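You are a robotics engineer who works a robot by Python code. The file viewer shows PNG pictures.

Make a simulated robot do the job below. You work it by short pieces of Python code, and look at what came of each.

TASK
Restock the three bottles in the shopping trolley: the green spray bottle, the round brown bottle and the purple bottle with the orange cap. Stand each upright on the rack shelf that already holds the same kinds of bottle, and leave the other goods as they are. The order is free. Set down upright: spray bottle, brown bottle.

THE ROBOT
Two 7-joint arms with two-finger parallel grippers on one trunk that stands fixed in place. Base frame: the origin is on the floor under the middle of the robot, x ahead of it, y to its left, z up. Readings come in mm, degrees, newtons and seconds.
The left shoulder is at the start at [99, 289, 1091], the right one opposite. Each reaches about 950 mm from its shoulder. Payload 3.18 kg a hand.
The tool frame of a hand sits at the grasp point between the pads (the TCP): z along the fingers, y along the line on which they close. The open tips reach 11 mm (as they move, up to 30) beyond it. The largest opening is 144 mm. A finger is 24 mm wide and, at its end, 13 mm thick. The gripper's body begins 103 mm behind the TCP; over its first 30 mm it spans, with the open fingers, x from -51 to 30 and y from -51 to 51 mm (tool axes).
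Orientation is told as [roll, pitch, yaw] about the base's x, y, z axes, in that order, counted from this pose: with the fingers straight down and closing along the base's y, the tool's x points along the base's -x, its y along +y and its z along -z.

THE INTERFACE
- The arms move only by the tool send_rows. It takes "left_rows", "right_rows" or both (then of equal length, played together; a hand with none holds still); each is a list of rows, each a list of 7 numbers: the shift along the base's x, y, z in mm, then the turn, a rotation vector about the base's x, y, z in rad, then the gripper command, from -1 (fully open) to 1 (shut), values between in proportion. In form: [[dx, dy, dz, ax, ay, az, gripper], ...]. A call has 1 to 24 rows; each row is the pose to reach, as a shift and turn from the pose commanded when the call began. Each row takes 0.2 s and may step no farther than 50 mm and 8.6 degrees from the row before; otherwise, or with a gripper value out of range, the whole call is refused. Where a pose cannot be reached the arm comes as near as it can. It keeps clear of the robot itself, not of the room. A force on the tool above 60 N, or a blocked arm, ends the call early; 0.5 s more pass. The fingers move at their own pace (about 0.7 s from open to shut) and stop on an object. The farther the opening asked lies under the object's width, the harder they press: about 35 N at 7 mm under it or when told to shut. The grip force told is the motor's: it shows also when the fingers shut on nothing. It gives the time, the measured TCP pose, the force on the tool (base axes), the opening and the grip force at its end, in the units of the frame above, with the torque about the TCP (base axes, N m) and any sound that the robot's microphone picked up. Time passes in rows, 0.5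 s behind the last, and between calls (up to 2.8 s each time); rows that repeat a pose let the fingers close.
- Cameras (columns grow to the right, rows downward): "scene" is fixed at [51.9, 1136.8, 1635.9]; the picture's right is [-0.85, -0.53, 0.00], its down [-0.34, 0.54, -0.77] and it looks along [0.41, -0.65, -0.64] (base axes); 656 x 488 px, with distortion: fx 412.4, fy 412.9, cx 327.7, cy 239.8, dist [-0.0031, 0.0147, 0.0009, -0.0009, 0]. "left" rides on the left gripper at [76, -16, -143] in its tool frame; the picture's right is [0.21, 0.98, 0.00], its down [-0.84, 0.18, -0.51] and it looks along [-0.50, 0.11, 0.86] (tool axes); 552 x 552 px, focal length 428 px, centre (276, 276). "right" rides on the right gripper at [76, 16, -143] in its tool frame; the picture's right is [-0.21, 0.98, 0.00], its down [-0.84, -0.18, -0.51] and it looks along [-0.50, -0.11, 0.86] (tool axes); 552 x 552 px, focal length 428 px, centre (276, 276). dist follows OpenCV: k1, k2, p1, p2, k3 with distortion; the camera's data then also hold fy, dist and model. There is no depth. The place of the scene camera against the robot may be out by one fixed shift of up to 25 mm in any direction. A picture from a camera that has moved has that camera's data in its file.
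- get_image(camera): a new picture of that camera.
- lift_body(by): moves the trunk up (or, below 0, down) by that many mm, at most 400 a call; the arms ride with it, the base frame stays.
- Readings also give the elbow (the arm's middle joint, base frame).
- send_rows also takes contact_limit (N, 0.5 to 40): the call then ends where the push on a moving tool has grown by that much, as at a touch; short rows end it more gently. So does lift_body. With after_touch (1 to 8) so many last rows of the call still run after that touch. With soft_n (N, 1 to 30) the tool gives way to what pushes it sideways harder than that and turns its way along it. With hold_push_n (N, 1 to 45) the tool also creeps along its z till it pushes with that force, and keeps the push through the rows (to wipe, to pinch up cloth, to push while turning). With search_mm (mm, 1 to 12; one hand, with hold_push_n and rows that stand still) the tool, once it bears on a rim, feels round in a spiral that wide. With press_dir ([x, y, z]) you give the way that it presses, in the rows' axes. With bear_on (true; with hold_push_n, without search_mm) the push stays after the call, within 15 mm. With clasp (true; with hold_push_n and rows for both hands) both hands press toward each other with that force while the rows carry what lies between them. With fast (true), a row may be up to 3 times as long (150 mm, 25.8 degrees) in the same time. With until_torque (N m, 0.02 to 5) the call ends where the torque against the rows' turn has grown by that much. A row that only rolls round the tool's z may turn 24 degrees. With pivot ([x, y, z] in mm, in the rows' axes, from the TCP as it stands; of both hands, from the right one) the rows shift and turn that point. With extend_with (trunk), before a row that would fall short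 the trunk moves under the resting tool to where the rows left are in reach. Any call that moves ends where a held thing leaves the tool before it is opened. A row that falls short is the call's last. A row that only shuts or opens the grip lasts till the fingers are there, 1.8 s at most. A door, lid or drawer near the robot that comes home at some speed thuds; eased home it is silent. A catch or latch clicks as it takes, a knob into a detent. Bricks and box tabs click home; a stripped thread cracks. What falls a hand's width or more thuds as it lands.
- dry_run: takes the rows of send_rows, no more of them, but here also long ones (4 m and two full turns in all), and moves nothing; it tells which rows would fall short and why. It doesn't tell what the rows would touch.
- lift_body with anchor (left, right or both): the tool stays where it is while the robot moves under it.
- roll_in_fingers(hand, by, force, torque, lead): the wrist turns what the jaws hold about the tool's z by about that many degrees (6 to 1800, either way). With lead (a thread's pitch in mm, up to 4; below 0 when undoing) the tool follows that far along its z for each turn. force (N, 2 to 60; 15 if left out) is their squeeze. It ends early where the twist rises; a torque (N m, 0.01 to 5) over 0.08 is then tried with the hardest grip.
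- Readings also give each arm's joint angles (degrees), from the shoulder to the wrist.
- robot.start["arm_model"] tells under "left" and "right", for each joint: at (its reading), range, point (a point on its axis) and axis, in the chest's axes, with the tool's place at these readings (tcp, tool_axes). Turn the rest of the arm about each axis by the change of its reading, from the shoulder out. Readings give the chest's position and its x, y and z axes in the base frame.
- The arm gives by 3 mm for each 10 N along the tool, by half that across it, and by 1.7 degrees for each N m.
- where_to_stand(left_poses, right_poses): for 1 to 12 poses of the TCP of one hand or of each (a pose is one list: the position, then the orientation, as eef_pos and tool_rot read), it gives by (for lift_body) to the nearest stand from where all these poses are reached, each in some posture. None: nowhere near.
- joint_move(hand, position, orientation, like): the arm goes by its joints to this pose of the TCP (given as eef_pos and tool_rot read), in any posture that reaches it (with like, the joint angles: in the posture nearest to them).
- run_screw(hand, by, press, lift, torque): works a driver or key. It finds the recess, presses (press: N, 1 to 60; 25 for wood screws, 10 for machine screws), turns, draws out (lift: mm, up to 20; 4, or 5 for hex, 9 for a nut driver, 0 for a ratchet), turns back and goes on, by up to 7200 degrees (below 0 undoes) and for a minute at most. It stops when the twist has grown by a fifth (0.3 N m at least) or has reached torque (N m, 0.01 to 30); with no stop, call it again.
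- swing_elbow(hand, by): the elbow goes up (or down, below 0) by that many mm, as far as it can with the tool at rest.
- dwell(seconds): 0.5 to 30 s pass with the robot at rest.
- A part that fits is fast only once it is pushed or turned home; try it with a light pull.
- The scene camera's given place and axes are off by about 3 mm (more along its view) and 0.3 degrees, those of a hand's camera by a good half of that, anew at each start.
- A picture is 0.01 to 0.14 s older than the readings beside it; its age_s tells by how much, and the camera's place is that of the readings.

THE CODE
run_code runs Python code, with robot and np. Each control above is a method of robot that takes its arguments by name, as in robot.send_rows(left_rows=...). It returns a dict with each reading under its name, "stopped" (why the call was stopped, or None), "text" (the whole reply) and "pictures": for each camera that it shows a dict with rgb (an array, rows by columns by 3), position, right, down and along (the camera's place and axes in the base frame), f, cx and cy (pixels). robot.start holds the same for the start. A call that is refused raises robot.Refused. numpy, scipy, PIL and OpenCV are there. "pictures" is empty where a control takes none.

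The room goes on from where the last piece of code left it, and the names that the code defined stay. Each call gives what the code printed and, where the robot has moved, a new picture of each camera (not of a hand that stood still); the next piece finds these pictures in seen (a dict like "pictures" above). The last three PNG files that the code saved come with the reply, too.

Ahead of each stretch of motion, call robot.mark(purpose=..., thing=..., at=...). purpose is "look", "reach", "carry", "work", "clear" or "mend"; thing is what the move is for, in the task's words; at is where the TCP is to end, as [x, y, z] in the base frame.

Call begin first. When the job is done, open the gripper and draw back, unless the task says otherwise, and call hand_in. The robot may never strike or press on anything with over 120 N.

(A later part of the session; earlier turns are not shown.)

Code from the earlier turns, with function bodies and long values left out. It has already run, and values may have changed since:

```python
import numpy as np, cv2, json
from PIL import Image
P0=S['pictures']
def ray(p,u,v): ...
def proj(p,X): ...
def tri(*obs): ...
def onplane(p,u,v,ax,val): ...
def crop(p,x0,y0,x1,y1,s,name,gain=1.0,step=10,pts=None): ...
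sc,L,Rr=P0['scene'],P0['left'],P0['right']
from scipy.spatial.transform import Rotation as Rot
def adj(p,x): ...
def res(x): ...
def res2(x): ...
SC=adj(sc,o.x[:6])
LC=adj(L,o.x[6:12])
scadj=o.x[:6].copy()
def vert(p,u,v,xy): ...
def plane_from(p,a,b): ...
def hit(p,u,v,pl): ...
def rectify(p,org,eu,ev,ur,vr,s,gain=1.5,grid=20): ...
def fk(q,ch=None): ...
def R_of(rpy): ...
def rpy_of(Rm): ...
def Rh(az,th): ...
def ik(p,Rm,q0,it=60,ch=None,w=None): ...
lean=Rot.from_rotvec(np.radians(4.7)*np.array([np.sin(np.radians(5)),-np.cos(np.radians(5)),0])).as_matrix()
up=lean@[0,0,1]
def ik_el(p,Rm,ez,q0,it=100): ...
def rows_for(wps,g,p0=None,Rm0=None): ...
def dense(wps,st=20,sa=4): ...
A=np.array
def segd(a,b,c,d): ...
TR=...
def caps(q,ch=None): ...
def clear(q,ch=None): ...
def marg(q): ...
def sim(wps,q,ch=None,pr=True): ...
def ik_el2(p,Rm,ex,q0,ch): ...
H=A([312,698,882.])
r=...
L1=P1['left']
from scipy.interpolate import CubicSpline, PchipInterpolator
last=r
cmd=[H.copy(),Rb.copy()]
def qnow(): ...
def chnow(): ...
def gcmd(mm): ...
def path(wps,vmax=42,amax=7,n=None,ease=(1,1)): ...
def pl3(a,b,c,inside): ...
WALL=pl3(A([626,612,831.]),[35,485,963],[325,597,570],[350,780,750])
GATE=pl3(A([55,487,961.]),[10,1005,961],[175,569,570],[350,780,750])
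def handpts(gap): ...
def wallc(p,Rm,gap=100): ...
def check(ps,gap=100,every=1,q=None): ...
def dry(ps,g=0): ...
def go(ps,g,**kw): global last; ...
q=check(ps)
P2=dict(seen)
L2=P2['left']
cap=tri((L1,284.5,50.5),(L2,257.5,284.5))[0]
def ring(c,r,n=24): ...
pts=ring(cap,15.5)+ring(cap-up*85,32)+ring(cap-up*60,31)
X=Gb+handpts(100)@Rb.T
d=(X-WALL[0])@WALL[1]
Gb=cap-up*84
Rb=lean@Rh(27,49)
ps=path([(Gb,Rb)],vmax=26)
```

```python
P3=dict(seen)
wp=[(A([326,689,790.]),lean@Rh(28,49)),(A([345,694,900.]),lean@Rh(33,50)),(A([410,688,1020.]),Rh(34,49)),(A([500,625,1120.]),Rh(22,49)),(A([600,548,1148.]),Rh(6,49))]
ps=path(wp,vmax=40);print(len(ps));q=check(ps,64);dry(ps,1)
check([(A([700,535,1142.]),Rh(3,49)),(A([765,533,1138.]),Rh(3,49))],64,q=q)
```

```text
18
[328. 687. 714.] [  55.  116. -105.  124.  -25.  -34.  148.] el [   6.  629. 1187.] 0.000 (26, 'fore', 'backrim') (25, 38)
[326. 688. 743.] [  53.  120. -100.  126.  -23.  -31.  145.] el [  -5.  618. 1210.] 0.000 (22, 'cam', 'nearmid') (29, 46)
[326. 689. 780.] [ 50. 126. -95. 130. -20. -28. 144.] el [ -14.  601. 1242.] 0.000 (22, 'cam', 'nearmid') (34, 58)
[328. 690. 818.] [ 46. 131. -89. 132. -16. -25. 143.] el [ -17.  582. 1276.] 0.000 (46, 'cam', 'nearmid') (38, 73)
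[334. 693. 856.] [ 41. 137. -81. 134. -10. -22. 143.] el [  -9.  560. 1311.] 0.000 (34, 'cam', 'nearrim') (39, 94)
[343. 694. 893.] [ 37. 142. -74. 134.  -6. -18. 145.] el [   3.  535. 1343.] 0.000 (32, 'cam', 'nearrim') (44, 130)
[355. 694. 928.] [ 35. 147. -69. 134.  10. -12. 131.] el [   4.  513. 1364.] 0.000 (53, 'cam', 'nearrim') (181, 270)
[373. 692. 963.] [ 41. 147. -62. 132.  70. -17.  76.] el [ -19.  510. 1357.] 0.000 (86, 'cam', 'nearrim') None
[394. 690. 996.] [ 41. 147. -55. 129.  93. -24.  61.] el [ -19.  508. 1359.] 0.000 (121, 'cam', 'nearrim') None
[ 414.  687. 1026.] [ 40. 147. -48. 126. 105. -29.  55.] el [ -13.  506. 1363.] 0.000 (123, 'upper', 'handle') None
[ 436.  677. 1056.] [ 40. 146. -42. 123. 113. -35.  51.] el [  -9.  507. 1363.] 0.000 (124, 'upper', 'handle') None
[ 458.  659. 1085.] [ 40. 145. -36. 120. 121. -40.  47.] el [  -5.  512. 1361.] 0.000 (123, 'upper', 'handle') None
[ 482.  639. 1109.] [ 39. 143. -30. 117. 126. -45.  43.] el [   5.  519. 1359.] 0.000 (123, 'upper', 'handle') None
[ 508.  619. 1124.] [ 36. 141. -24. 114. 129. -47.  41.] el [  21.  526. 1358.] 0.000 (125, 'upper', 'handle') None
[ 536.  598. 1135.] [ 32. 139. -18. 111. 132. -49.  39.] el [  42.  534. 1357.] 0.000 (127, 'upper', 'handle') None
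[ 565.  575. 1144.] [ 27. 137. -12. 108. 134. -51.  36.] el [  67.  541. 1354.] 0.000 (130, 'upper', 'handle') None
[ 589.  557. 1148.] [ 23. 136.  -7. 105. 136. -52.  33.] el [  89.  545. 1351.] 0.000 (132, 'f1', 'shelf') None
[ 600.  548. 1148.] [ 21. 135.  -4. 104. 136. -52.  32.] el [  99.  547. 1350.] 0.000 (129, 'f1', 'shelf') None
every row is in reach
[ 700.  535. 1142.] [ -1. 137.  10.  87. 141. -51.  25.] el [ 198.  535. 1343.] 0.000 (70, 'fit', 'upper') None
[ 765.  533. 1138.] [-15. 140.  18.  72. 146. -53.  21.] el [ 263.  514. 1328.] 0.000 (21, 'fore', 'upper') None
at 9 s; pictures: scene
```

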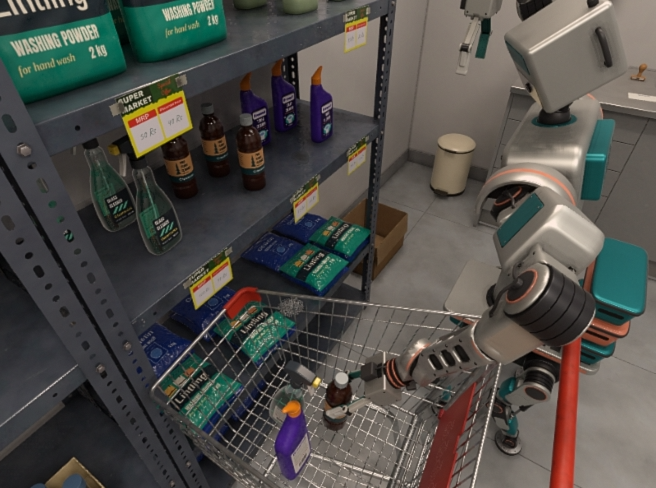

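```python
wp=[(A([326,689,790.]),lean@Rh(28,49)),(A([345,693,895.]),lean@Rh(35,50)),(A([385,690,975.]),Rh(41,49)),(A([440,668,1060.]),Rh(35,49)),(A([515,608,1128.]),Rh(20,49)),(A([600,546,1146.]),Rh(6,49))]
ps=path(wp,vmax=40);print(len(ps));q=check(ps,64)
d=robot.dry_run(left_rows=rows_for(ps,1,*cmd))['text'];print(d)
if d.startswith('every'):
    robot.mark(purpose='carry',thing='round brown bottle',at=[762,533,1125])
    go(ps,1)
```

```text
18
[328. 687. 714.] [  55.  116. -105.  124.  -25.  -34.  148.] el [   6.  629. 1186.] 0.000 (26, 'fore', 'backrim') (25, 38)
[326. 688. 742.] [  53.  120. -100.  126.  -23.  -31.  145.] el [  -5.  618. 1210.] 0.000 (22, 'cam', 'nearmid') (29, 46)
[326. 689. 780.] [ 50. 126. -95. 130. -20. -28. 144.] el [ -14.  602. 1242.] 0.000 (22, 'cam', 'nearmid') (34, 58)
[328. 690. 818.] [ 46. 131. -89. 132. -15. -25. 143.] el [ -16.  582. 1275.] 0.000 (46, 'cam', 'nearmid') (37, 73)
[335. 692. 856.] [ 41. 137. -81. 134.  -9. -22. 144.] el [  -6.  561. 1311.] 0.000 (32, 'cam', 'nearrim') (36, 96)
[344. 693. 892.] [ 35. 142. -73. 135.  -3. -20. 145.] el [  11.  535. 1347.] 0.000 (27, 'cam', 'nearrim') (38, 133)
[358. 692. 927.] [ 32. 147. -65. 135.  20. -17. 130.] el [  22.  510. 1371.] 0.000 (48, 'cam', 'nearrim') (178, 269)
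[377. 691. 961.] [ 36. 147. -57. 133.  66. -24.  93.] el [   4.  509. 1367.] 0.000 (83, 'cam', 'nearrim') None
[395. 688. 993.] [ 38. 147. -51. 130.  85. -30.  79.] el [  -3.  507. 1366.] 0.000 (118, 'cam', 'nearrim') None
[ 415.  680. 1026.] [ 39. 147. -45. 128.  99. -34.  69.] el [  -7.  506. 1365.] 0.000 (125, 'upper', 'handle') None
[ 436.  670. 1055.] [ 40. 146. -40. 124. 109. -38.  61.] el [  -6.  507. 1365.] 0.000 (125, 'upper', 'handle') None
[ 458.  656. 1082.] [ 39. 145. -35. 121. 116. -42.  55.] el [  -2.  513. 1362.] 0.000 (124, 'upper', 'handle') None
[ 482.  636. 1106.] [ 39. 142. -29. 118. 123. -46.  50.] el [   6.  522. 1357.] 0.000 (122, 'upper', 'handle') None
[ 507.  614. 1125.] [ 37. 140. -23. 115. 127. -50.  45.] el [  20.  532. 1352.] 0.000 (122, 'upper', 'handle') None
[ 535.  593. 1135.] [ 33. 137. -17. 112. 130. -52.  42.] el [  40.  542. 1348.] 0.000 (124, 'upper', 'handle') None
[ 565.  571. 1142.] [ 28. 135. -11. 108. 132. -53.  38.] el [  66.  549. 1345.] 0.000 (127, 'upper', 'handle') None
[ 589.  554. 1146.] [ 23. 134.  -5. 105. 133. -53.  36.] el [  89.  554. 1343.] 0.000 (130, 'f1', 'shelf') None
[ 600.  546. 1146.] [ 21. 133.  -3. 104. 134. -54.  34.] el [ 100.  555. 1342.] 0.000 (127, 'f1', 'shelf') None
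every row is in reach
time: 11.3
left_eef_pos: [354.8, 692.8, 917.7]
left_tool_rot: [-2.2, -43.0, 38.7]
left_wrist_force: [0.4, 0.4, 0.4]
left_moment: [0.02, 0.0, 0.0]
left_finger_gap: 0.1
left_gripper_force: 25.1
left_joint angles: [32.0, 146.4, -67.1, 135.2, 12.7, -17.7, 136.0]
left_elbow: [23.1, 514.7, 1365.5]
left joints allow a turn about the tool's z of: [310.0, -100.0]
chest position: [81.0, -0.2, 1096.3]
stopped in row 8 (left hand): the held thing left the tool; the commanded pose is now the measured one
stopped stopped in row 8 (left hand): the held thing left the tool; the commanded pose is now the measured one
at 11 s; pictures: scene, left
```

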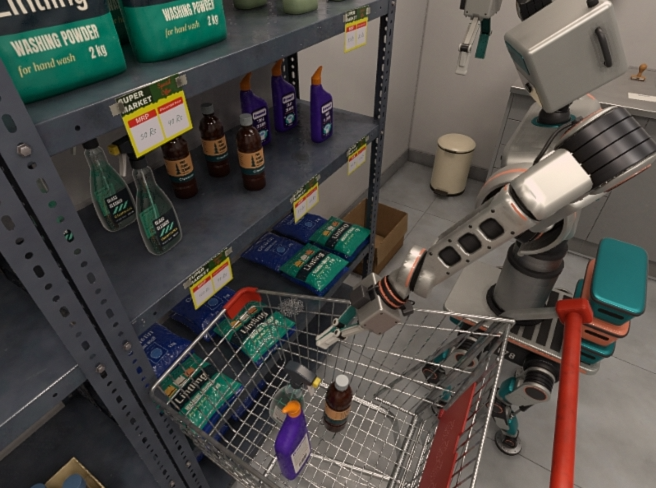

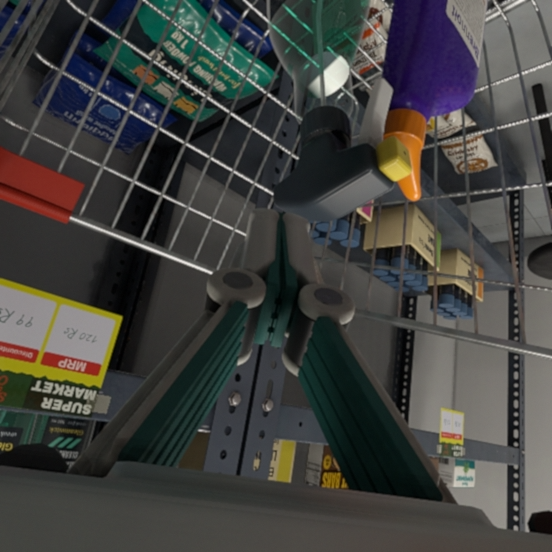

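```python
P4=dict(seen);print(last['text']);print([k for k in last])
def cr(p,x0,y0,x1,y1,s,gain=1.3):
    im=p['rgb'][y0:y1,x0:x1].astype(float);im=(255*(im/255)**(1/gain)).clip(0,255).astype(np.uint8)
    return cv2.resize(im,None,fx=s,fy=s,interpolation=cv2.INTER_CUBIC)
Image.fromarray(np.hstack([cr(p['scene'],305,350,375,445,7) for p in (P0,P3,P4)])).save('a.png')
L3=P3['left'];G3=A([329.3,686.6,700.2])
pts=sum([ring(cap-up*h,32,36) for h in (50,84,118)],[])
crop(L3,60,0,500,500,2,'b.png',2.0,pts=proj(L3,pts),step=20)
```

```text
time: 11.3
left_eef_pos: [354.8, 692.8, 917.7]
left_tool_rot: [-2.2, -43.0, 38.7]
left_wrist_force: [0.4, 0.4, 0.4]
left_moment: [0.02, 0.0, 0.0]
left_finger_gap: 0.1
left_gripper_force: 25.1
left_joint angles: [32.0, 146.4, -67.1, 135.2, 12.7, -17.7, 136.0]
left_elbow: [23.1, 514.7, 1365.5]
right_eef_pos: [342.6, 33.9, 1315.0]
right_tool_rot: [0.0, 0.1, 0.0]
right_wrist_force: [0.8, 0.4, -0.5]
right_moment: [-0.02, 0.03, -0.01]
right_finger_gap: 143.5
right_gripper_force: 0.1
right_joint angles: [165.8, -0.1, -88.0, 64.9, -91.0, 148.2, -161.0]
right_elbow: [269.5, -255.7, 1413.8]
left joints allow a turn about the tool's z of: [310.0, -100.0]
trunk travel left (down, up): [-175.0, 194.0]
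chest position: [81.0, -0.2, 1096.3]
chest axes: [[0.9707, -0.0001, -0.2401], [0.0, 1.0, -0.0003], [0.2401, 0.0002, 0.9707]]
stopped in row 8 (left hand): the held thing left the tool; the commanded pose is now the measured one
['stopped', 'text', 'time', 'left_eef_pos', 'left_tool_rot', 'left_wrist_force', 'left_moment', 'left_finger_gap', 'left_gripper_force', 'left_joint angles', 'left_elbow', 'right_eef_pos', 'right_tool_rot', 'right_wrist_force', 'right_moment', 'right_finger_gap', 'right_gripper_force', 'right_joint angles', 'right_elbow', "left joints allow a turn about the tool's z of", 'trunk travel left (down, up)', 'chest position', 'chest axes', 'stopped in row 8 (left hand)', 'pictures']
at 11 s; pictures: a.png, b.png
```

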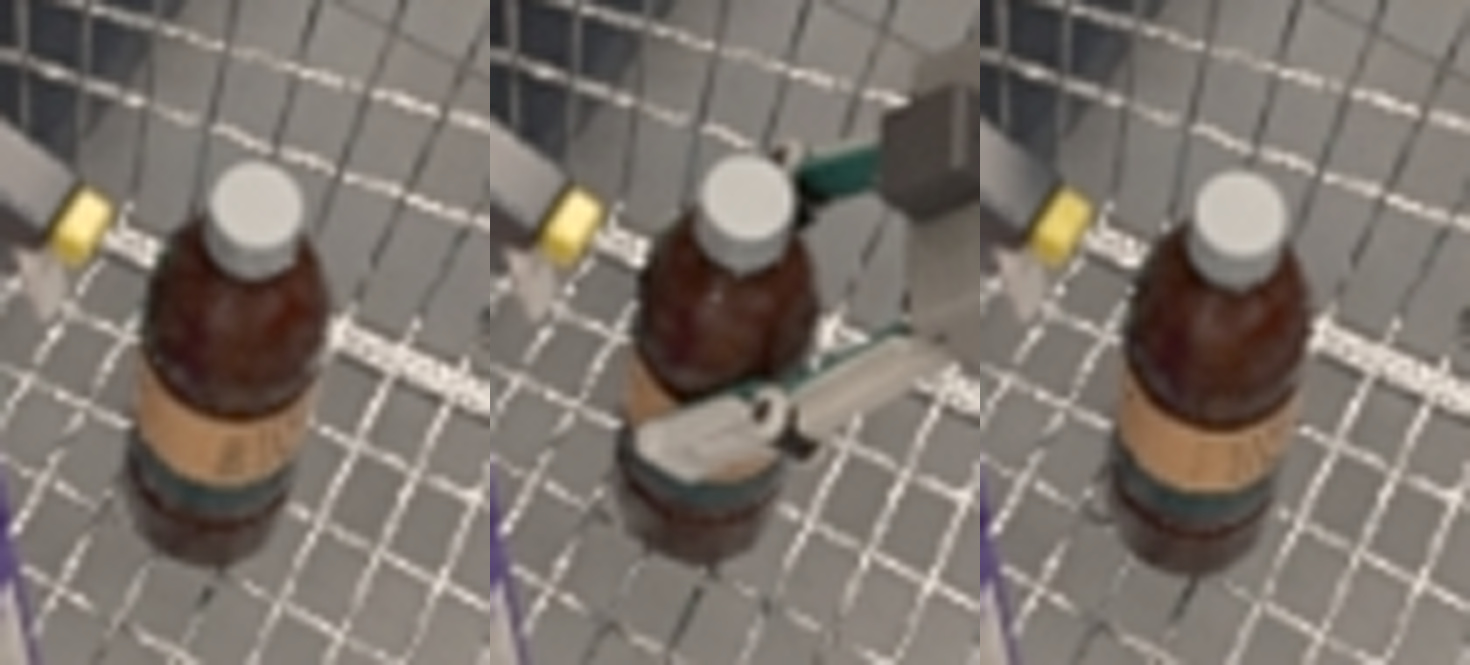

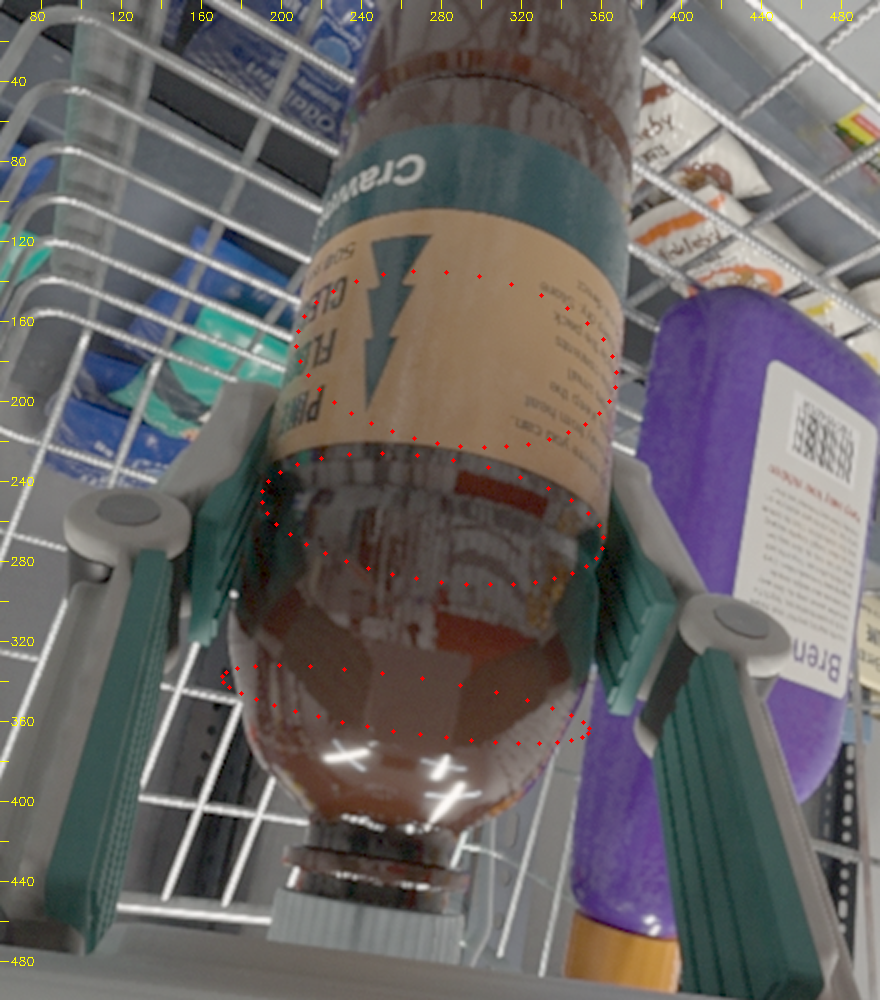

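```python
dxy=onplane(SC,341.55,380.1,2,784)-onplane(SC,341,378.8,2,784);print(dxy)
capb=cap+dxy
Gb=capb-up*102; Rb=lean@Rh(27,52);print(Gb)
ps=path([(A([324,692,872.]),lean@Rh(32,50)),(A([319,690,790.]),lean@Rh(28,51)),(Gb,Rb)],vmax=32)
q=check(ps,92);d=robot.dry_run(left_rows=rows_for(ps,0,*cmd))['text'];print(d)
```

```text
[-2.8  2.2  0. ]
[327.63 689.13 682.64]
[347. 693. 910.] [ 35. 145. -70. 135.  10. -18. 135.] el [   8.  522. 1357.] 0.000 (35, 'cam', 'nearrim') (86, 247)
[332. 692. 891.] [ 41. 143. -77. 135.   5. -18. 132.] el [ -18.  534. 1334.] 0.000 (30, 'cam', 'nearrim') (42, 120)
[323. 692. 865.] [ 47. 139. -83. 135.  -0. -18. 130.] el [ -34.  550. 1308.] 0.000 (33, 'cam', 'nearrim') (41, 88)
[321. 691. 836.] [ 50. 135. -88. 133.  -4. -20. 129.] el [ -38.  568. 1282.] 0.000 (47, 'cam', 'nearrim') (42, 75)
[319. 690. 805.] [ 53. 131. -93. 131.  -7. -21. 129.] el [ -37.  584. 1256.] 0.000 (41, 'cam', 'nearmid') (41, 63)
[319. 690. 775.] [ 57. 127. -98. 129.  -9. -23. 129.] el [ -34.  598. 1230.] 0.000 (26, 'cam', 'nearmid') (38, 54)
[321. 689. 745.] [  60.  123. -103.  127.  -12.  -25.  130.] el [ -28.  611. 1205.] 0.000 (23, 'cam', 'nearmid') (34, 46)
[323. 689. 715.] [  63.  119. -108.  124.  -14.  -27.  132.] el [ -18.  622. 1180.] 0.000 (22, 'fore', 'backrim') (30, 39)
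[326. 689. 693.] [  66.  115. -112.  121.  -16.  -29.  134.] el [  -9.  630. 1162.] 0.000 (15, 'fore', 'backrim') (27, 35)
[328. 689. 683.] [  67.  114. -114.  120.  -17.  -29.  135.] el [  -4.  633. 1154.] 0.000 (13, 'fore', 'backrim') (25, 34)
every row is in reach
at 11 s; pictures: scene
```

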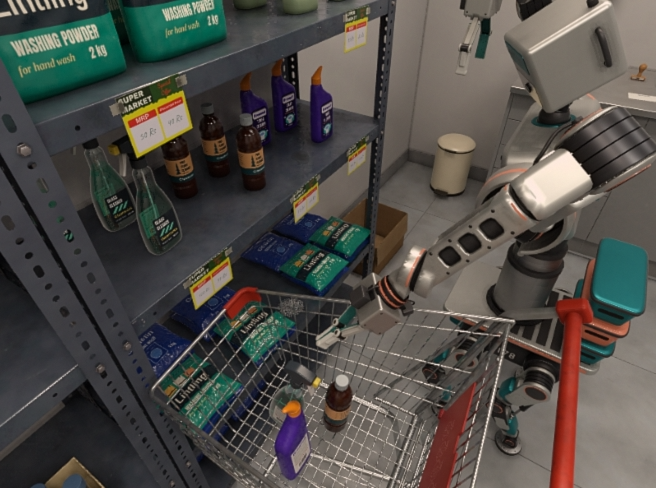

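```python
robot.mark(purpose='mend',thing='round brown bottle',at=[float(v) for v in Gb.round(0)])
go(ps+[ps[-1]]*2,[gcmd(92)]*(len(ps)+1)+[1])
```

```text
time: 14.8
left_eef_pos: [326.6, 690.9, 684.1]
left_tool_rot: [-2.4, -42.4, 28.5]
left_wrist_force: [-0.6, 1.1, 0.1]
left_mean force: [-0.22, 0.47, 0.08]
left_moment: [-0.02, 0.0, 0.01]
left_finger_gap: 63.8
left_gripper_force: 35.1
left_joint angles: [66.8, 114.0, -113.4, 120.1, -17.2, -29.4, 134.9]
left_elbow: [-5.3, 633.2, 1156.5]
left joints allow a turn about the tool's z of: [360.0, -140.0]
chest position: [78.2, -1.0, 1096.3]
stopped None
at 15 s; pictures: scene, left
```

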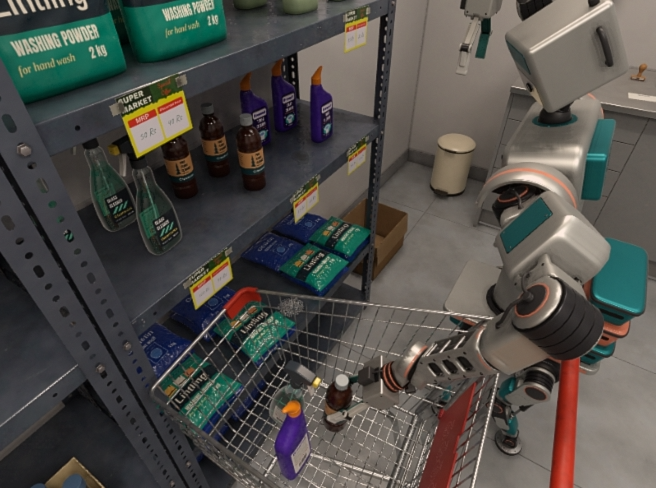

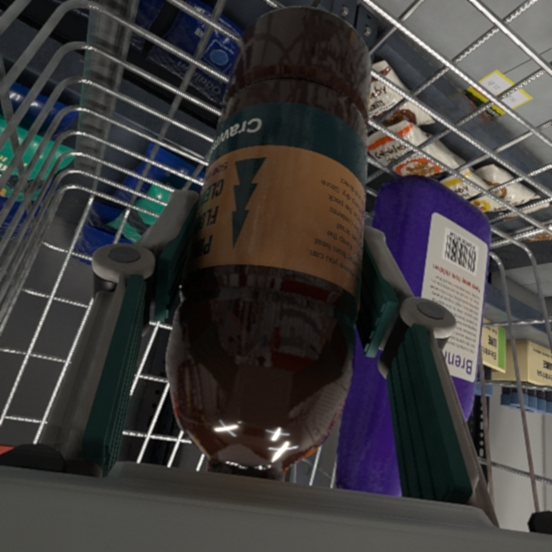

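```python
P5=dict(seen)
ps=[(Gb+up*h,Rb) for h in (2,5,10,15,15,15,15)]
go(ps,1)
```

```text
time: 16.3
left_eef_pos: [324.4, 688.2, 698.6]
left_tool_rot: [-2.4, -42.3, 28.5]
left_wrist_force: [0.4, -0.2, -4.3]
left_mean force: [-0.17, -0.09, -4.66]
left_moment: [-0.03, 0.05, -0.01]
left_finger_gap: 63.8
left_gripper_force: 34.7
left_joint angles: [64.8, 115.9, -110.3, 121.8, -15.0, -28.4, 132.7]
left_elbow: [-12.4, 627.7, 1165.4]
left joints allow a turn about the tool's z of: [360.0, -140.0]
chest position: [78.4, -0.6, 1096.2]
stopped None
at 16 s; pictures: scene, left
```

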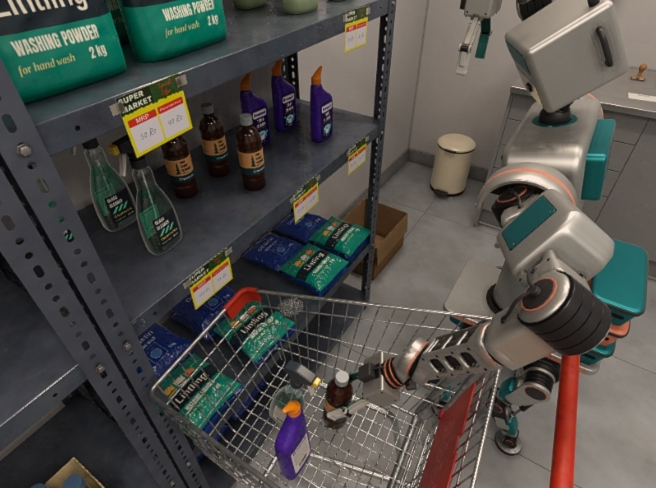

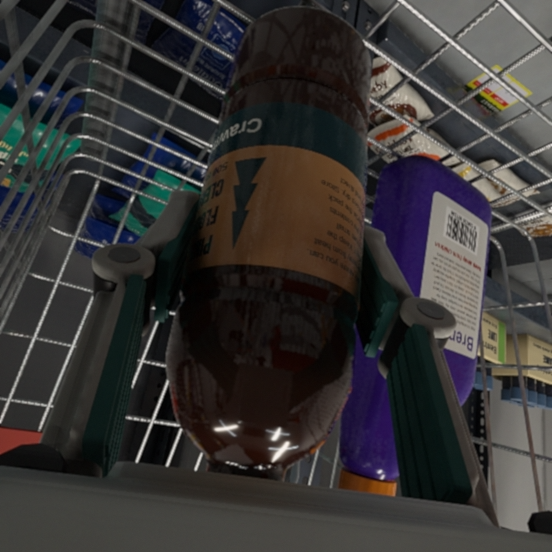

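```python
P6=dict(seen)
wp=[(A([324,689,790.]),lean@Rh(28,52)),(A([345,693,895.]),lean@Rh(35,52)),(A([385,690,975.]),Rh(41,51)),(A([440,668,1055.]),Rh(35,52)),(A([515,608,1115.]),Rh(20,52)),(A([600,546,1132.]),Rh(6,52))]
ps=path(wp,vmax=32);print(len(ps));q=check(ps,64,2)
check([(A([700,535,1125.]),Rh(3,52)),(A([760,533,1120.]),Rh(3,52))],64,q=q)
d=robot.dry_run(left_rows=rows_for(ps,1,*cmd))['text'];print(d)
if d.startswith('every'):
    robot.mark(purpose='carry',thing='round brown bottle',at=[760,533,1110])
    go(ps,1)
```

```text
21
[326. 689. 709.] [  63.  117. -108.  123.  -13.  -27.  131.] el [ -15.  625. 1175.] 0.000 (22, 'fore', 'backrim') (29, 40)
[324. 689. 764.] [ 56. 125. -97. 128.  -7. -24. 127.] el [ -26.  605. 1223.] 0.000 (22, 'cam', 'nearmid') (36, 56)
[328. 690. 827.] [ 47. 133. -85. 132.   1. -20. 127.] el [ -23.  575. 1281.] 0.000 (47, 'cam', 'nearrim') (40, 82)
[343. 693. 889.] [ 37. 142. -73. 134.  11. -17. 130.] el [   2.  538. 1340.] 0.000 (30, 'cam', 'nearrim') (40, 134)
[369. 692. 947.] [ 35. 147. -59. 133.  63. -20.  93.] el [   9.  509. 1368.] 0.000 (74, 'cam', 'nearrim') None
[ 401.  686. 1002.] [ 37. 147. -48. 128.  97. -32.  70.] el [   1.  506. 1368.] 0.000 (125, 'f1', 'nearrim') None
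[ 437.  670. 1052.] [ 38. 146. -39. 122. 115. -40.  57.] el [   2.  510. 1365.] 0.000 (125, 'upper', 'handle') None
[ 477.  641. 1092.] [ 37. 142. -29. 117. 125. -48.  49.] el [  13.  522. 1358.] 0.000 (123, 'upper', 'handle') None
[ 521.  603. 1117.] [ 33. 138. -19. 112. 131. -53.  42.] el [  40.  538. 1351.] 0.000 (124, 'upper', 'handle') None
[ 571.  567. 1130.] [ 24. 135.  -9. 106. 135. -55.  37.] el [  82.  549. 1346.] 0.000 (123, 'f1', 'shelf') None
[ 600.  546. 1132.] [ 18. 134.  -2. 103. 137. -55.  33.] el [ 110.  552. 1343.] 0.000 (114, 'f1', 'shelf') None
[ 700.  535. 1125.] [ -4. 136.  12.  85. 142. -54.  26.] el [ 209.  536. 1335.] 0.000 (73, 'fore', 'upper') None
[ 760.  533. 1120.] [-17. 140.  19.  72. 147. -56.  22.] el [ 268.  515. 1321.] 0.000 (22, 'fore', 'upper') None
every row is in reach
time: 21.3
left_eef_pos: [599.8, 546.1, 1132.8]
left_tool_rot: [-0.1, -38.4, 6.0]
left_wrist_force: [0.0, -0.2, -5.2]
left_moment: [-0.01, 0.01, 0.0]
left_finger_gap: 63.8
left_gripper_force: 34.7
left_joint angles: [18.7, 124.9, 5.1, 103.3, 129.2, -64.9, 42.0]
left_elbow: [112.2, 585.4, 1305.3]
left joints allow a turn about the tool's z of: [230.0, -150.0]
chest position: [81.4, 0.2, 1095.5]
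stopped None
at 21 s; pictures: scene, left
```

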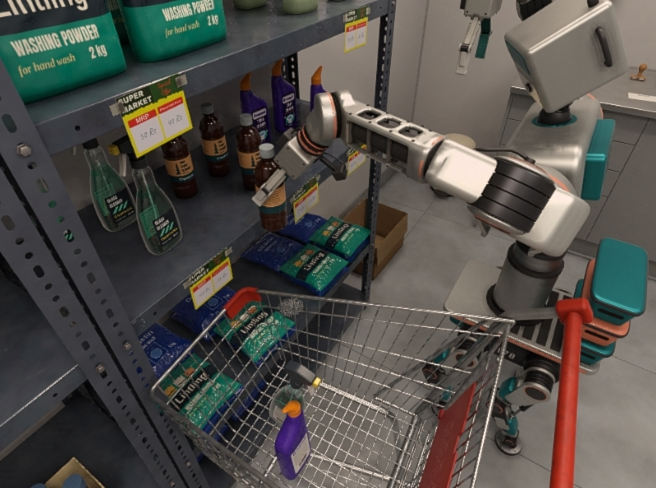

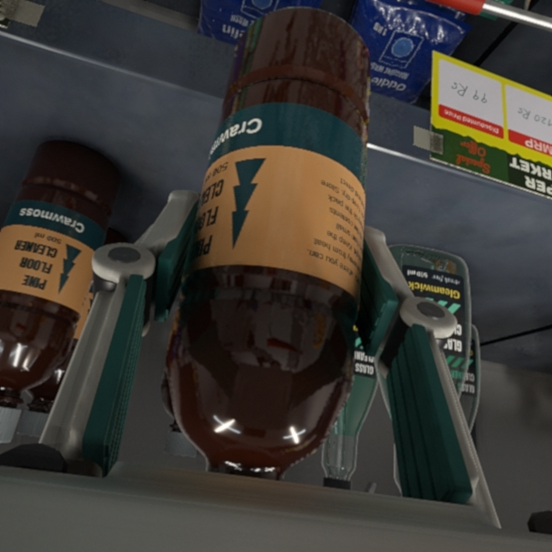

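```python
P7=dict(seen);L7=P7['left'];S7=adj(P7['scene'],scadj)
T7=A(last['left_eef_pos'])
def ringv(c,r,n=24): return [A(c)+r*A([np.cos(a),np.sin(a),0]) for a in np.linspace(0,2*np.pi,n,endpoint=False)]
pts=ringv(T7+[0,0,-100],30)+ringv(T7+[0,0,17],32)+ringv(T7+[0,0,101],15.5)+ringv(T7+[0,0,-30],32)
crop(L7,0,0,552,552,2,'a.png',1.6,pts=proj(L7,pts),step=20)
crop(S7,230,70,400,250,6,'b.png',1.3,pts=proj(S7,pts))
print('tag corner',tri((L7,432.5,52),(LC,305.5,316.8)),tri((L7,431.5,127),(LC,307.5,347)))
pl=plane_from(LC,(130,333),(480,391))
print('shelf edge',[hit(L7,u,v,pl) for u,v in[(5,33),(210,96),(380,148),(545,199)]])
print('wrist top',[onplane(S7,u,v,1,530)-T7 for u,v in[(322,93),(345,91),(312,108),(290,131)]])
```

```text
tag corner (array([657.1, 653.3, 910.9]), [1.2, 1.2]) (array([655.9, 651.6, 983.4]), [0.7, 0.7])
shelf edge [array([ 653. ,  396.7, 1017.1]), array([ 653.9,  505.2, 1016.4]), array([ 655.5,  613.9, 1014.8]), array([ 655.7,  739.8, 1014.9])]
wrist top [array([-130.5,  -16.1,  231.1]), array([-178.2,  -16.1,  243.9]), array([-107.7,  -16.1,  198.4]), array([-52.1, -16.1, 138.6])]
at 21 s; pictures: a.png, b.png
```

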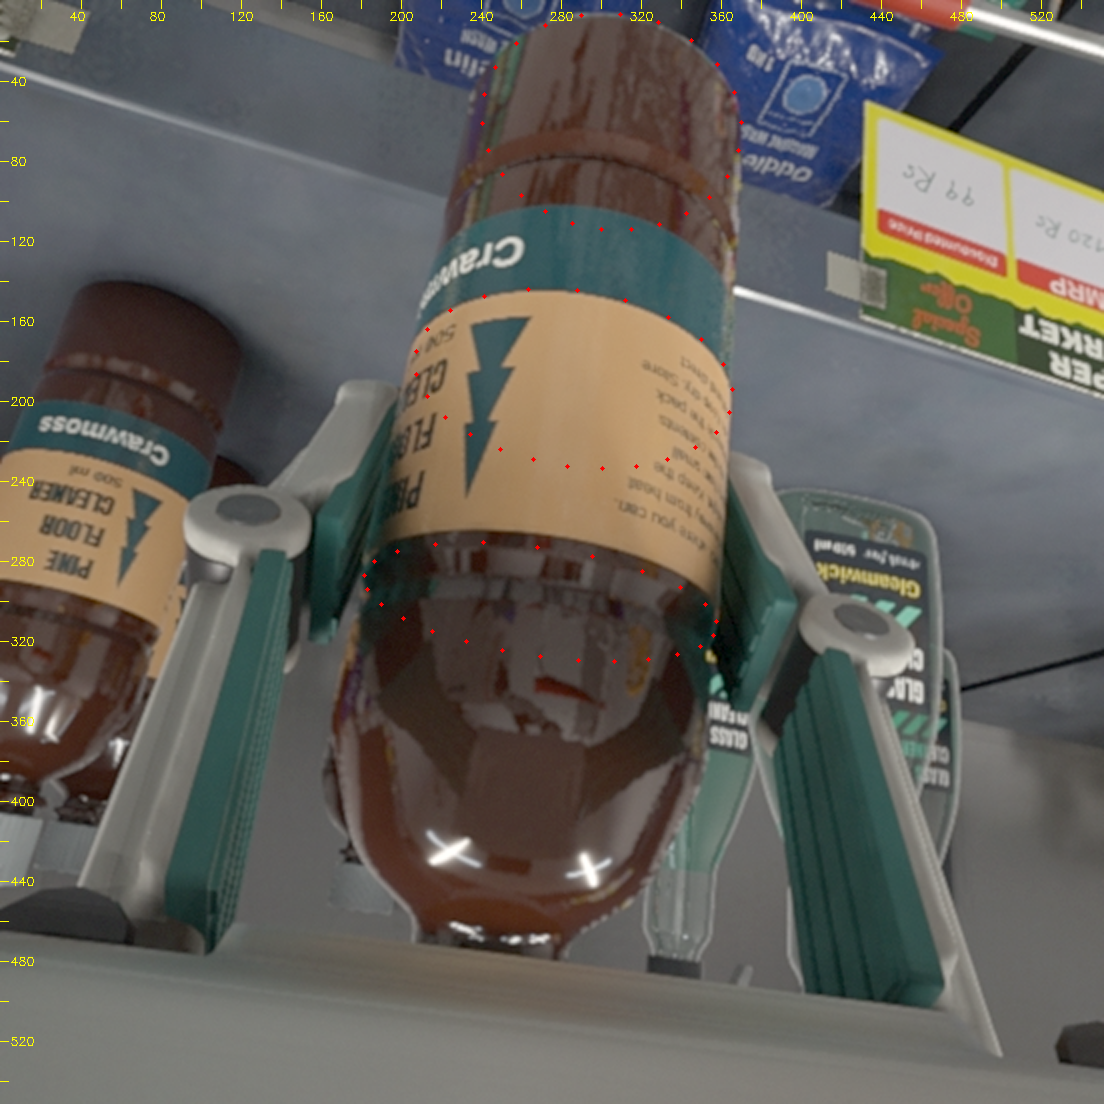

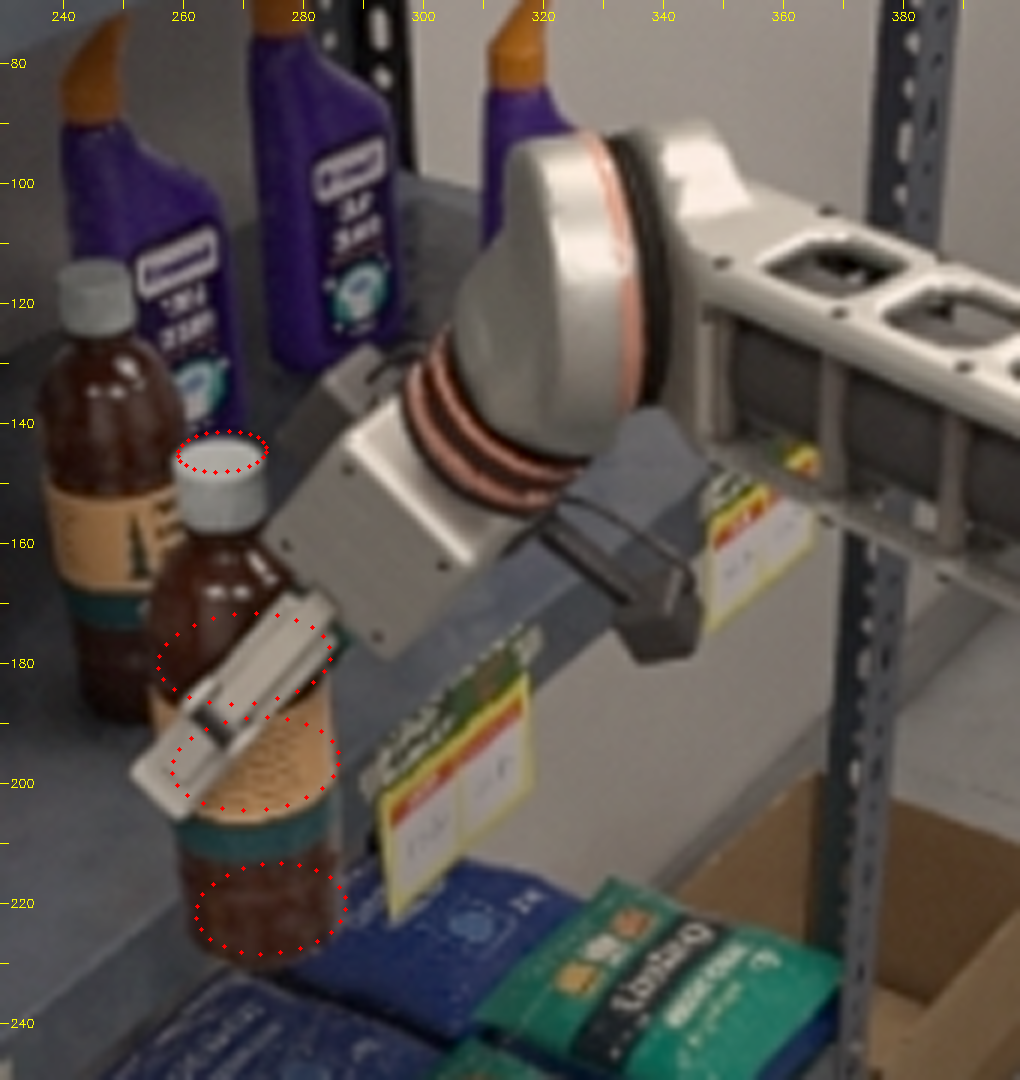

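```python
for k in('upper','upper2','shelf','tag','tag2'):
    a,b,rr=TR[k];TR[k]=(a-[5,0,0],b-[5,0,0],rr)
PB=A([750,521,1125.]);RB=Rh(4,52)
ps=path([(A([680,526,1132.]),RB),(PB,RB)],vmax=32);check(ps,64)
go(ps,1)
if not last['stopped']:
    ps=[(PB-[0,0,1.5*i],RB) for i in range(1,16)]
    go(ps,1,contact_limit=3.5)
```

```text
[ 610.  543. 1132.] [ 16. 126.   7. 102. 130. -65.  41.] el [ 124.  582. 1307.] 0.000 (109, 'f1', 'shelf') None
[ 631.  536. 1132.] [ 10. 127.  10.  99. 131. -63.  40.] el [ 144.  576. 1312.] 0.000 (105, 'f1', 'shelf') None
[ 660.  529. 1132.] [  4. 129.  15.  94. 132. -62.  38.] el [ 172.  566. 1318.] 0.000 (89, 'fit', 'upper') None
[ 689.  525. 1132.] [ -3. 132.  18.  89. 134. -60.  35.] el [ 200.  555. 1321.] 0.000 (75, 'ring', 'upper') None
[ 718.  522. 1129.] [ -9. 134.  21.  83. 136. -60.  33.] el [ 228.  543. 1320.] 0.000 (50, 'fore', 'upper') None
[ 740.  521. 1126.] [-13. 136.  23.  78. 138. -59.  31.] el [ 249.  534. 1317.] 0.000 (31, 'fore', 'upper') None
[ 750.  521. 1125.] [-15. 137.  24.  76. 138. -59.  30.] el [ 259.  530. 1315.] 0.000 (23, 'fore', 'upper') None
time: 23.4
left_eef_pos: [749.2, 520.6, 1125.4]
left_tool_rot: [-0.1, -38.3, 3.9]
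left_wrist_force: [-0.7, 0.1, -4.7]
left_moment: [0.0, 0.04, -0.01]
left_finger_gap: 63.8
left_gripper_force: 35.1
left_joint angles: [-17.1, 134.1, 29.3, 76.1, 134.6, -61.9, 33.1]
left_elbow: [260.2, 540.4, 1300.1]
left joints allow a turn about the tool's z of: [220.0, -150.0]
chest position: [81.5, 0.1, 1095.2]
stopped None
time: 26.1
left_eef_pos: [748.0, 520.8, 1113.7]
left_tool_rot: [0.2, -38.2, 3.8]
left_wrist_force: [0.5, 0.8, -1.9]
left_moment: [0.05, 0.01, 0.03]
left_finger_gap: 63.8
left_gripper_force: 34.9
left_joint angles: [-17.4, 133.6, 28.8, 77.4, 133.2, -60.4, 33.5]
left_elbow: [260.0, 542.2, 1301.0]
left joints allow a turn about the tool's z of: [220.0, -150.0]
chest position: [81.3, -0.2, 1095.2]
stopped in row 11 (left hand): the force on the tool changed by as much as was asked; the commanded pose now lies on the row's line, as far along as the tool got
stopped stopped in row 11 (left hand): the force on the tool changed by as much as was asked; the commanded pose now lies on the row's line, as far along as the tool got
at 26 s; pictures: scene, left
```

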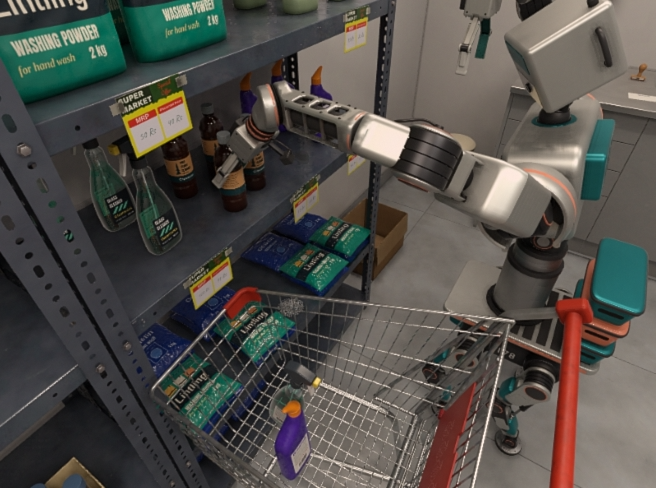

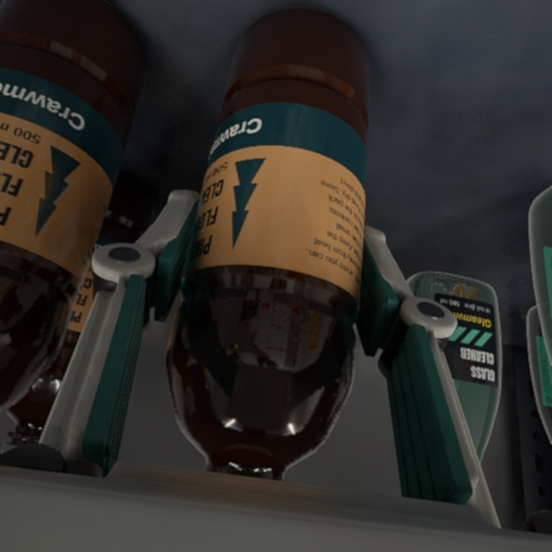

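```python
L4=P4['left'];L5=P5['left'];L6=P6['left']
crop(L4,250,0,500,240,4,'a.png',1.6)
crop(L2,200,290,400,480,5,'b.png',1.8)
crop(L5,330,150,520,500,3,'c.png',1.8)
```

```text
at 26 s; pictures: a.png, b.png, c.png
```

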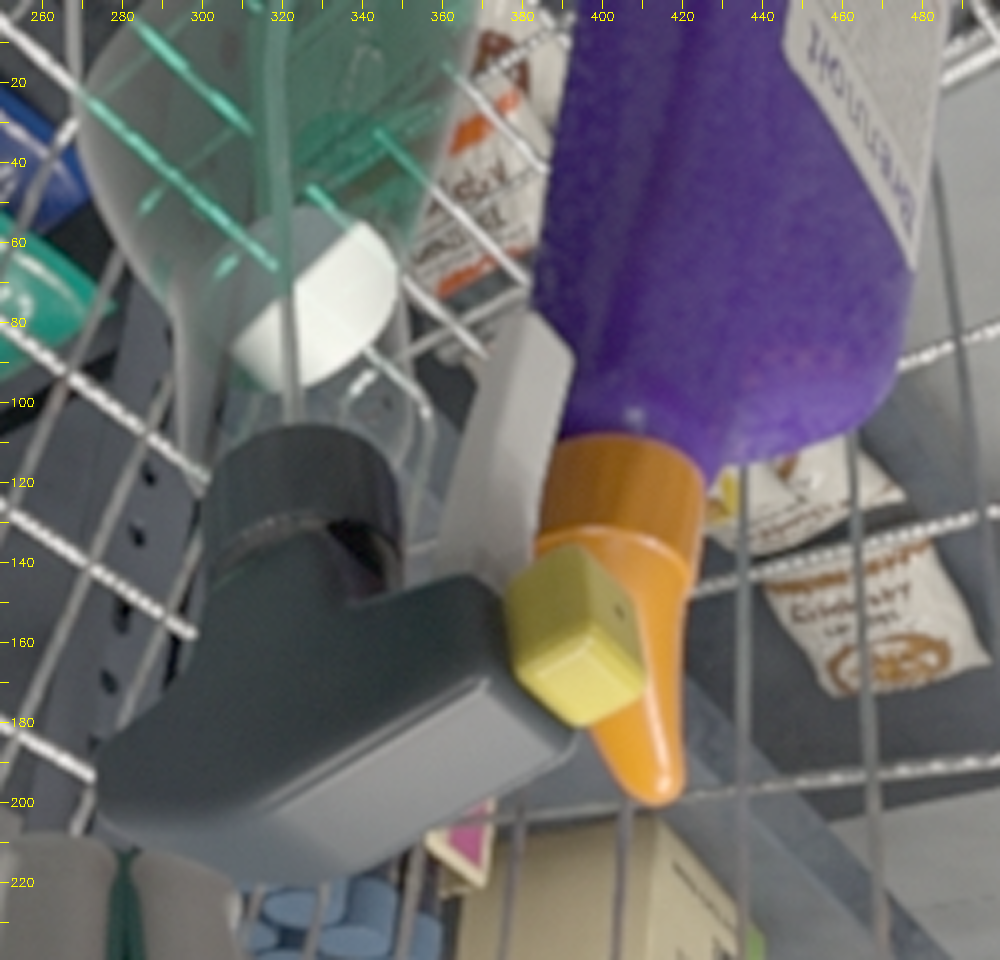

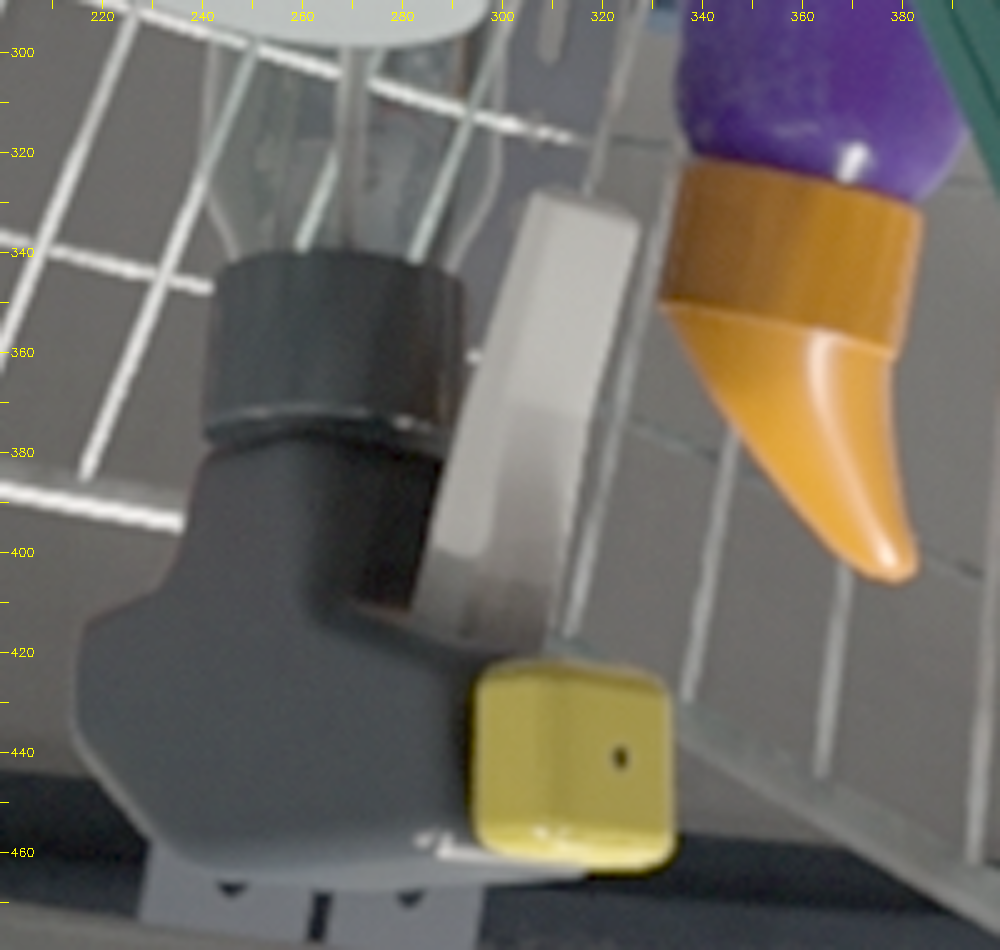

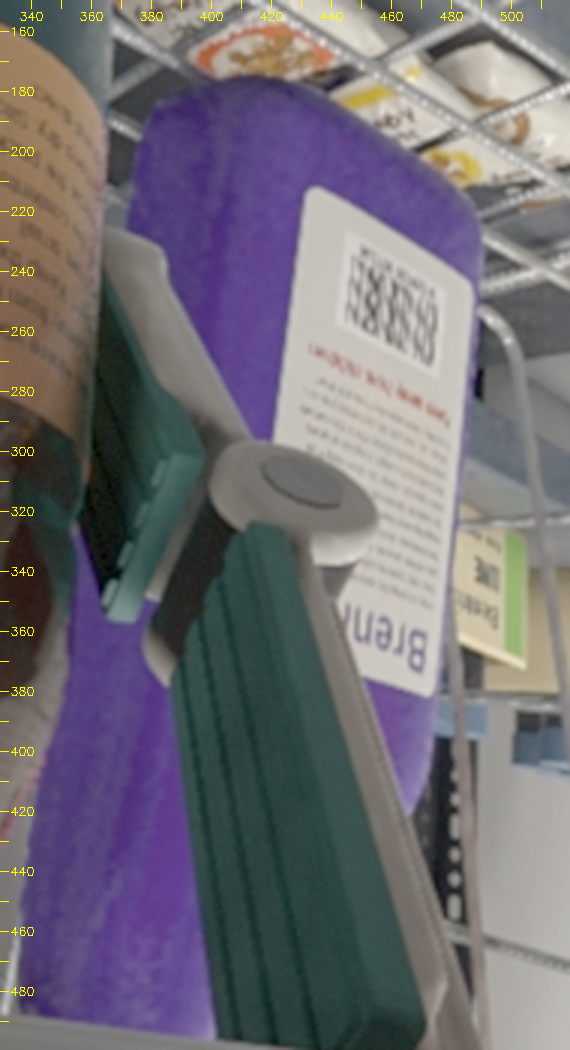

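```python
hole=tri((L1,338,226.3),(L2,323.5,441.3),(L4,404.3,152));print('nozzle hole',hole)
print('trigger tip',tri((L1,330,151),(L2,317,331),(L4,387,82)))
col=tri((L1,283.5,194.5),(L2,267.3,360),(L4,325,131),(LC,408,148));print('collar mid',col)
print('purple tip',tri((L1,383,246),(L2,378,403),(L4,414,196),(LC,467,146)))
pc=tri((L1,365,186),(L2,357.5,342),(L4,404,131),(SC,293,410));print('purple cap',pc)
lab=[tri((L2,425,81),(L5,432,210),(P3['left'],441,179)),tri((L2,473,126),(L5,489,243)),tri((L1,408,64),(L2,404,207),(L4,445,11)),tri((L1,455,108),(L2,457,241),(L5,473,383),(L4,478,67))]
print('label',lab)
print('up from label',[(lab[2][0]-lab[0][0])/np.linalg.norm(lab[2][0]-lab[0][0]),(lab[3][0]-lab[1][0])/np.linalg.norm(lab[3][0]-lab[1][0])])
for a,b in((0,1),(2,3)):
    v=lab[b][0]-lab[a][0];print(np.degrees(np.arctan2(v[1],v[0])),np.linalg.norm(v))
C=col[0]
# views of the spray bottle rectified on planes through its axis
ims=[]
for p in (L1,L4,L2):
    d=C-p['position'];e=np.cross(d,up);e/=np.linalg.norm(e)
    ims.append(rectify(p,C,e,up,(-60,60),(-130,70),3.5,1.8,10))
Image.fromarray(np.hstack(ims)).save('a.png')
```

```text
nozzle hole (array([341.4, 751.6, 838.4]), [0.6, 0.6, 0.1])
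trigger tip (array([356.9, 751.2, 787.2]), [1.1, 0.5, 0.7])
collar mid (array([398.6, 752.6, 803.6]), [0.7, 1.4, 0.4, 0.8])
purple tip (array([376.9, 830.3, 815.2]), [0.7, 1.0, 1.0, 0.7])
purple cap (array([375.6, 805.4, 779.1]), [2.7, 2.8, 1.1, 4.4])
label [(array([339.2, 794.7, 611.6]), [0.6, 0.9, 0.3]), (array([341.2, 859.2, 607.4]), [0.9, 0.9]), (array([347.2, 796.6, 698.7]), [0.1, 0.6, 0.6]), (array([345.7, 854.1, 699.9]), [0.3, 1.0, 0.4, 1.3])]
up from label [array([0.09, 0.02, 1.  ]), array([ 0.05, -0.05,  1.  ])]
88.22395574664127 64.66753435843987
91.49433359126654 57.53207800870746
at 26 s; pictures: a.png
```

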